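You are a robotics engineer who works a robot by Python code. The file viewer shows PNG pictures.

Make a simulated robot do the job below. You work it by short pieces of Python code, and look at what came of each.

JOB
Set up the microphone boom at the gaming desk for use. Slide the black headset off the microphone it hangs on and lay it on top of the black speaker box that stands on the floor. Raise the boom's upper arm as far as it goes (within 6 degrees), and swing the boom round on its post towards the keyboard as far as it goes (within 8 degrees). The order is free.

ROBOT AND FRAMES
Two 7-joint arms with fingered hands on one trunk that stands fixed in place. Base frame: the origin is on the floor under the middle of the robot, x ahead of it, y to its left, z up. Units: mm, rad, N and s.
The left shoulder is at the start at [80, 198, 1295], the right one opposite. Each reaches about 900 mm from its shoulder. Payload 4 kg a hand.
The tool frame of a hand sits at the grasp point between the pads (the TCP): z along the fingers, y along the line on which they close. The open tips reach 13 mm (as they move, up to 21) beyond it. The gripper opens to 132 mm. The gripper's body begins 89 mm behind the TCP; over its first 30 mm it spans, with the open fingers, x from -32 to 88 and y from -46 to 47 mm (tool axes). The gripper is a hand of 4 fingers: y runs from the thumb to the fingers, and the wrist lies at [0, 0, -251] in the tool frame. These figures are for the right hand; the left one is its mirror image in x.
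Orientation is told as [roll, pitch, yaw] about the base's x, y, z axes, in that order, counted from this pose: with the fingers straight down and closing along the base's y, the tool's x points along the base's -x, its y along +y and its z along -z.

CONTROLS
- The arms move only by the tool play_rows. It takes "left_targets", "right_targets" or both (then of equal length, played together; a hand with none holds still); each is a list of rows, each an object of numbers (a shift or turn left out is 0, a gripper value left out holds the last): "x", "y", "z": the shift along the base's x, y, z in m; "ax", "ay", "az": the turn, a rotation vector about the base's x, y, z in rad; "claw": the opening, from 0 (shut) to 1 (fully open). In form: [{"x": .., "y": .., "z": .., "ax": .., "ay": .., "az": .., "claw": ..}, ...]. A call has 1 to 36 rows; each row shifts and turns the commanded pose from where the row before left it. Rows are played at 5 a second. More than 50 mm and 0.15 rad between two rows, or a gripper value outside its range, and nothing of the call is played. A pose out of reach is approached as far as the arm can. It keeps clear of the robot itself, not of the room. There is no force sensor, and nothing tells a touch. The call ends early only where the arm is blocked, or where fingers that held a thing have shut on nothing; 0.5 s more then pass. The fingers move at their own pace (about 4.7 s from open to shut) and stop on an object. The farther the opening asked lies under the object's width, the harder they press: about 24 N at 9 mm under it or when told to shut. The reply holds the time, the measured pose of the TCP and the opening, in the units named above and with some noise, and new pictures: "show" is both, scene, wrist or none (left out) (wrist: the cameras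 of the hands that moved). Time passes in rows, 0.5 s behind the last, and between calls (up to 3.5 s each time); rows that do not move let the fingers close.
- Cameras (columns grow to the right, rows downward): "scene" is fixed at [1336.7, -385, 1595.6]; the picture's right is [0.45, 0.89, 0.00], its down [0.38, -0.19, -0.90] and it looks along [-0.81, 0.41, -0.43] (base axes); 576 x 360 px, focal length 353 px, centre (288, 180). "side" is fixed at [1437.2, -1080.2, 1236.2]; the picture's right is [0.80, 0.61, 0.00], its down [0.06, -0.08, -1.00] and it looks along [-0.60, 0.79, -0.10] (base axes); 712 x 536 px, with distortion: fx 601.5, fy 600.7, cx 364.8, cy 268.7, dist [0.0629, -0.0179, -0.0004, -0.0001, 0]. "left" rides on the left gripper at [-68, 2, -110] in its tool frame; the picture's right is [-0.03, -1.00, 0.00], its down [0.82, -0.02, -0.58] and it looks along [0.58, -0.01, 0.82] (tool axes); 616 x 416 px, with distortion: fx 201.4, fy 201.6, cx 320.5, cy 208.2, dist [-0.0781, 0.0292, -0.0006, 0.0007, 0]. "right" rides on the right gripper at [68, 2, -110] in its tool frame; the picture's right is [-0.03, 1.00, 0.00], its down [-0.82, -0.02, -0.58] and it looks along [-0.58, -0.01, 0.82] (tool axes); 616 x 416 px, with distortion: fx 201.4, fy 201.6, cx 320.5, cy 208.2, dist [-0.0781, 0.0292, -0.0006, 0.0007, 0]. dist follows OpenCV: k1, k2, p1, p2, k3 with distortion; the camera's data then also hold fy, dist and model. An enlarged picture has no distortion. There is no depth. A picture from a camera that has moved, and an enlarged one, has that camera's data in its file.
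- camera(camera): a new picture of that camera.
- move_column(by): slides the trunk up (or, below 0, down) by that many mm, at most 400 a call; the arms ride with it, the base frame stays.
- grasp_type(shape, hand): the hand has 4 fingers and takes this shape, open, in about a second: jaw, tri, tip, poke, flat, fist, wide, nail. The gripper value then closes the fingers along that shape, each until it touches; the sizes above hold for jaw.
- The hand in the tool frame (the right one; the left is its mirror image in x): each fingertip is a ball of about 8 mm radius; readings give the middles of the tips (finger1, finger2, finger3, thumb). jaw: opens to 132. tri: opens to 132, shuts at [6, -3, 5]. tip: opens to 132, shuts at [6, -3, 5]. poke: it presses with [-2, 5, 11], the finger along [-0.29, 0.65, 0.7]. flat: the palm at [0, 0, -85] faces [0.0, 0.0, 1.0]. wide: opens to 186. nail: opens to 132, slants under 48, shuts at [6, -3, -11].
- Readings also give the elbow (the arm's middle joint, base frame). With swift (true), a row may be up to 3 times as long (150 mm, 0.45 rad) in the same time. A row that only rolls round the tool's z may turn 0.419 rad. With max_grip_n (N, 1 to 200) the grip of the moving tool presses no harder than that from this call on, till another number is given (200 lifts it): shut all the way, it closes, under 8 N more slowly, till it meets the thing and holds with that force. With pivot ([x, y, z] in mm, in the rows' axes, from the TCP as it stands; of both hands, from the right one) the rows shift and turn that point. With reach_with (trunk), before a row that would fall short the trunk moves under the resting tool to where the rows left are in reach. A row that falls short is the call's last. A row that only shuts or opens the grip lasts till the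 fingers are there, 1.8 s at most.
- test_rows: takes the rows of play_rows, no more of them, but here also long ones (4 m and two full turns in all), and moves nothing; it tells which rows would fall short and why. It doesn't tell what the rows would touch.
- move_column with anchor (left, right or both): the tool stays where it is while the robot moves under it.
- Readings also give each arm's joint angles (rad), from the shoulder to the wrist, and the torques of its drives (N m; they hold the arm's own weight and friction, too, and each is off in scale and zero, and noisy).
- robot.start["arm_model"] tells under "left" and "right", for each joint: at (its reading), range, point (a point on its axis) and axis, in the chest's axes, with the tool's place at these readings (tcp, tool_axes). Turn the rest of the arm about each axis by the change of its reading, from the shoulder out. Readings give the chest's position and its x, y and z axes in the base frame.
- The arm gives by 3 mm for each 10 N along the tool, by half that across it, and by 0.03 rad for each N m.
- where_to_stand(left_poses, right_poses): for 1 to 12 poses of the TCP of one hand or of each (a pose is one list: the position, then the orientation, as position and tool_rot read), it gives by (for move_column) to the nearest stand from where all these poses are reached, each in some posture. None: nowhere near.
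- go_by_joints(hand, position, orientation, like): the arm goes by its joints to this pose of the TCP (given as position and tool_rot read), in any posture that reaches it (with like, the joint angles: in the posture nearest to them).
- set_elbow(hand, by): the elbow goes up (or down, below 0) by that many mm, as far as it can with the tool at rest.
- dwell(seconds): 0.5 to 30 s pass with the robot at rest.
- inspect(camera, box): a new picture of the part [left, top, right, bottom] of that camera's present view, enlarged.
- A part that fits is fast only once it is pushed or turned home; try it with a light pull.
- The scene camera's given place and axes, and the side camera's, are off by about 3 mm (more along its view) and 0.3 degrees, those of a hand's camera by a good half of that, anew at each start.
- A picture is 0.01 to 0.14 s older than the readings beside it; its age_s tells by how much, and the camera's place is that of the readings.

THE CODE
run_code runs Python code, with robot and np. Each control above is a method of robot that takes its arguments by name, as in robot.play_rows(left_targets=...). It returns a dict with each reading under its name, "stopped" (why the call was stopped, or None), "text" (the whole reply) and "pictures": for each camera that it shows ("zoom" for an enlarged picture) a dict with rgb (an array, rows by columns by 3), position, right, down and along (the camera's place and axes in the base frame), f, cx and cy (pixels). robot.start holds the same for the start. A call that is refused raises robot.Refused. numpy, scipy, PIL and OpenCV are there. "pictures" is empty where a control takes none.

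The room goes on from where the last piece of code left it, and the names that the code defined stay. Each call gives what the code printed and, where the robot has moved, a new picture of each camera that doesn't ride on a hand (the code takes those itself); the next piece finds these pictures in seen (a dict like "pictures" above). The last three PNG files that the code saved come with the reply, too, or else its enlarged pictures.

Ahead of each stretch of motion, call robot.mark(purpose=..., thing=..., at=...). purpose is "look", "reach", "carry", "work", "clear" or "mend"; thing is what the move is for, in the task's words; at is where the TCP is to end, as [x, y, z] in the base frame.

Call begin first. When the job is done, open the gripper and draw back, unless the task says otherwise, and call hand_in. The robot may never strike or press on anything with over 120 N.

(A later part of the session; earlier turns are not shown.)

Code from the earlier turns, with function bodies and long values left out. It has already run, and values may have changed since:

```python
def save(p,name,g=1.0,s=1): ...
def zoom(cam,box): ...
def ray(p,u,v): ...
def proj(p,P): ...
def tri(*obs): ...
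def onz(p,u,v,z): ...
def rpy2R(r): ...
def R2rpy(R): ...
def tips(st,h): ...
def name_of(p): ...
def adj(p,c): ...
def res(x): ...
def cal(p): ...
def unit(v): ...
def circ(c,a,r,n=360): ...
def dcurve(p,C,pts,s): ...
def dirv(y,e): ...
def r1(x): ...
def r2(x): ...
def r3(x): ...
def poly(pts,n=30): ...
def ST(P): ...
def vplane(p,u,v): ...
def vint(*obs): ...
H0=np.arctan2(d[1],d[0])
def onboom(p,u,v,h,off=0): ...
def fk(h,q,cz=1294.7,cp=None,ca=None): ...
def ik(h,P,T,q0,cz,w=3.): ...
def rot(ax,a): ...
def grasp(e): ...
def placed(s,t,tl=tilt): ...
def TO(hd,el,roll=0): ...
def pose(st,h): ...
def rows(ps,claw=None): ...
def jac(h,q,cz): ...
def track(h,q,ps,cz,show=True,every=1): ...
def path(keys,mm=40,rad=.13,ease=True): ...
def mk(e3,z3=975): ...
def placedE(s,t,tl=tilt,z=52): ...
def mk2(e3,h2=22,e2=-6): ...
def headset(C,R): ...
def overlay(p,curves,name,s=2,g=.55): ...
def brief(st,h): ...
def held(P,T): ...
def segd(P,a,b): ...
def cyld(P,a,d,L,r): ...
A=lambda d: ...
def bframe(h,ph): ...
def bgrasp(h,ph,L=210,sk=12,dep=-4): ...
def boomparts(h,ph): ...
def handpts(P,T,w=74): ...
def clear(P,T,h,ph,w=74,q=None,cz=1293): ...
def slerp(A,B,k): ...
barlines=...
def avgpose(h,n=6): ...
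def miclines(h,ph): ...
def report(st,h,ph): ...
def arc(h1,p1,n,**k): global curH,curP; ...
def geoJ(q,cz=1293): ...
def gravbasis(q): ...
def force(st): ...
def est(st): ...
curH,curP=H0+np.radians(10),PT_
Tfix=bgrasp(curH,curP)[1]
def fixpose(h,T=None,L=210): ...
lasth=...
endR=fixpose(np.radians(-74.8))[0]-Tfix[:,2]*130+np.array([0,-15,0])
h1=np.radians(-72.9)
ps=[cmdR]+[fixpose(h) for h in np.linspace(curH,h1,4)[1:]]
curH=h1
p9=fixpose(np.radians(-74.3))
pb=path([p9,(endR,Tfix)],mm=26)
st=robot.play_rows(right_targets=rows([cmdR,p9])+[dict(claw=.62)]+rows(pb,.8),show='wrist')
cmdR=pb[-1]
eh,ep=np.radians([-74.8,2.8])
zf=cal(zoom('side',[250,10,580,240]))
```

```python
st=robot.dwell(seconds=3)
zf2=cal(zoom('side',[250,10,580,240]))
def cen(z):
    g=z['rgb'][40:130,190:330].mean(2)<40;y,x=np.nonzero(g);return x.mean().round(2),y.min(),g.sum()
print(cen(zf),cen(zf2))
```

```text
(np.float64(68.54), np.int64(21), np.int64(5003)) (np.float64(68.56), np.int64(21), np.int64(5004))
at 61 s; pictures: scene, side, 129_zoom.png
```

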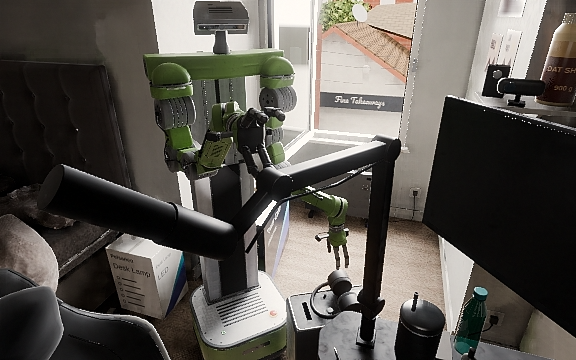

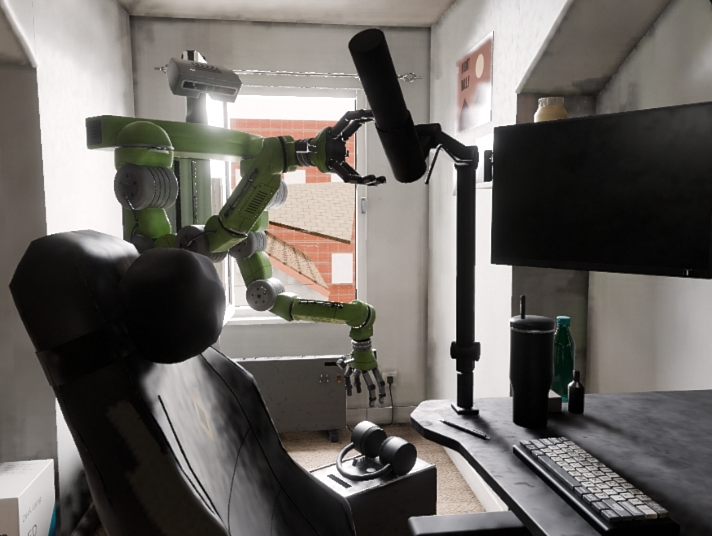

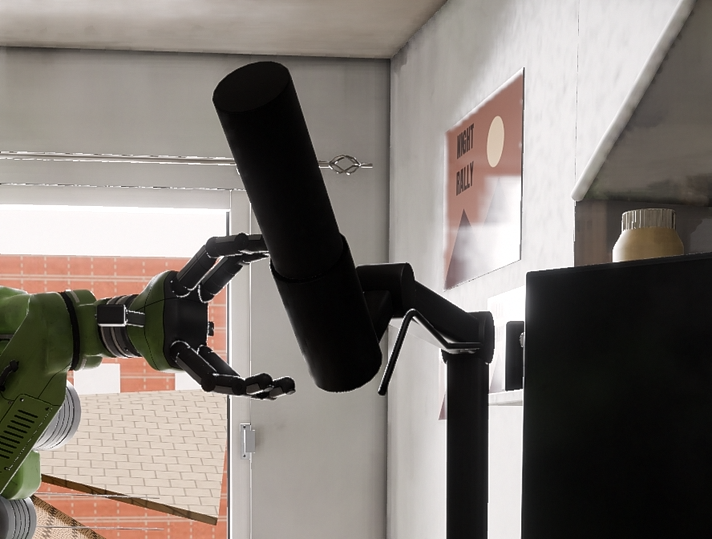

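Request:
hand_in()

```text
Handed in.
```

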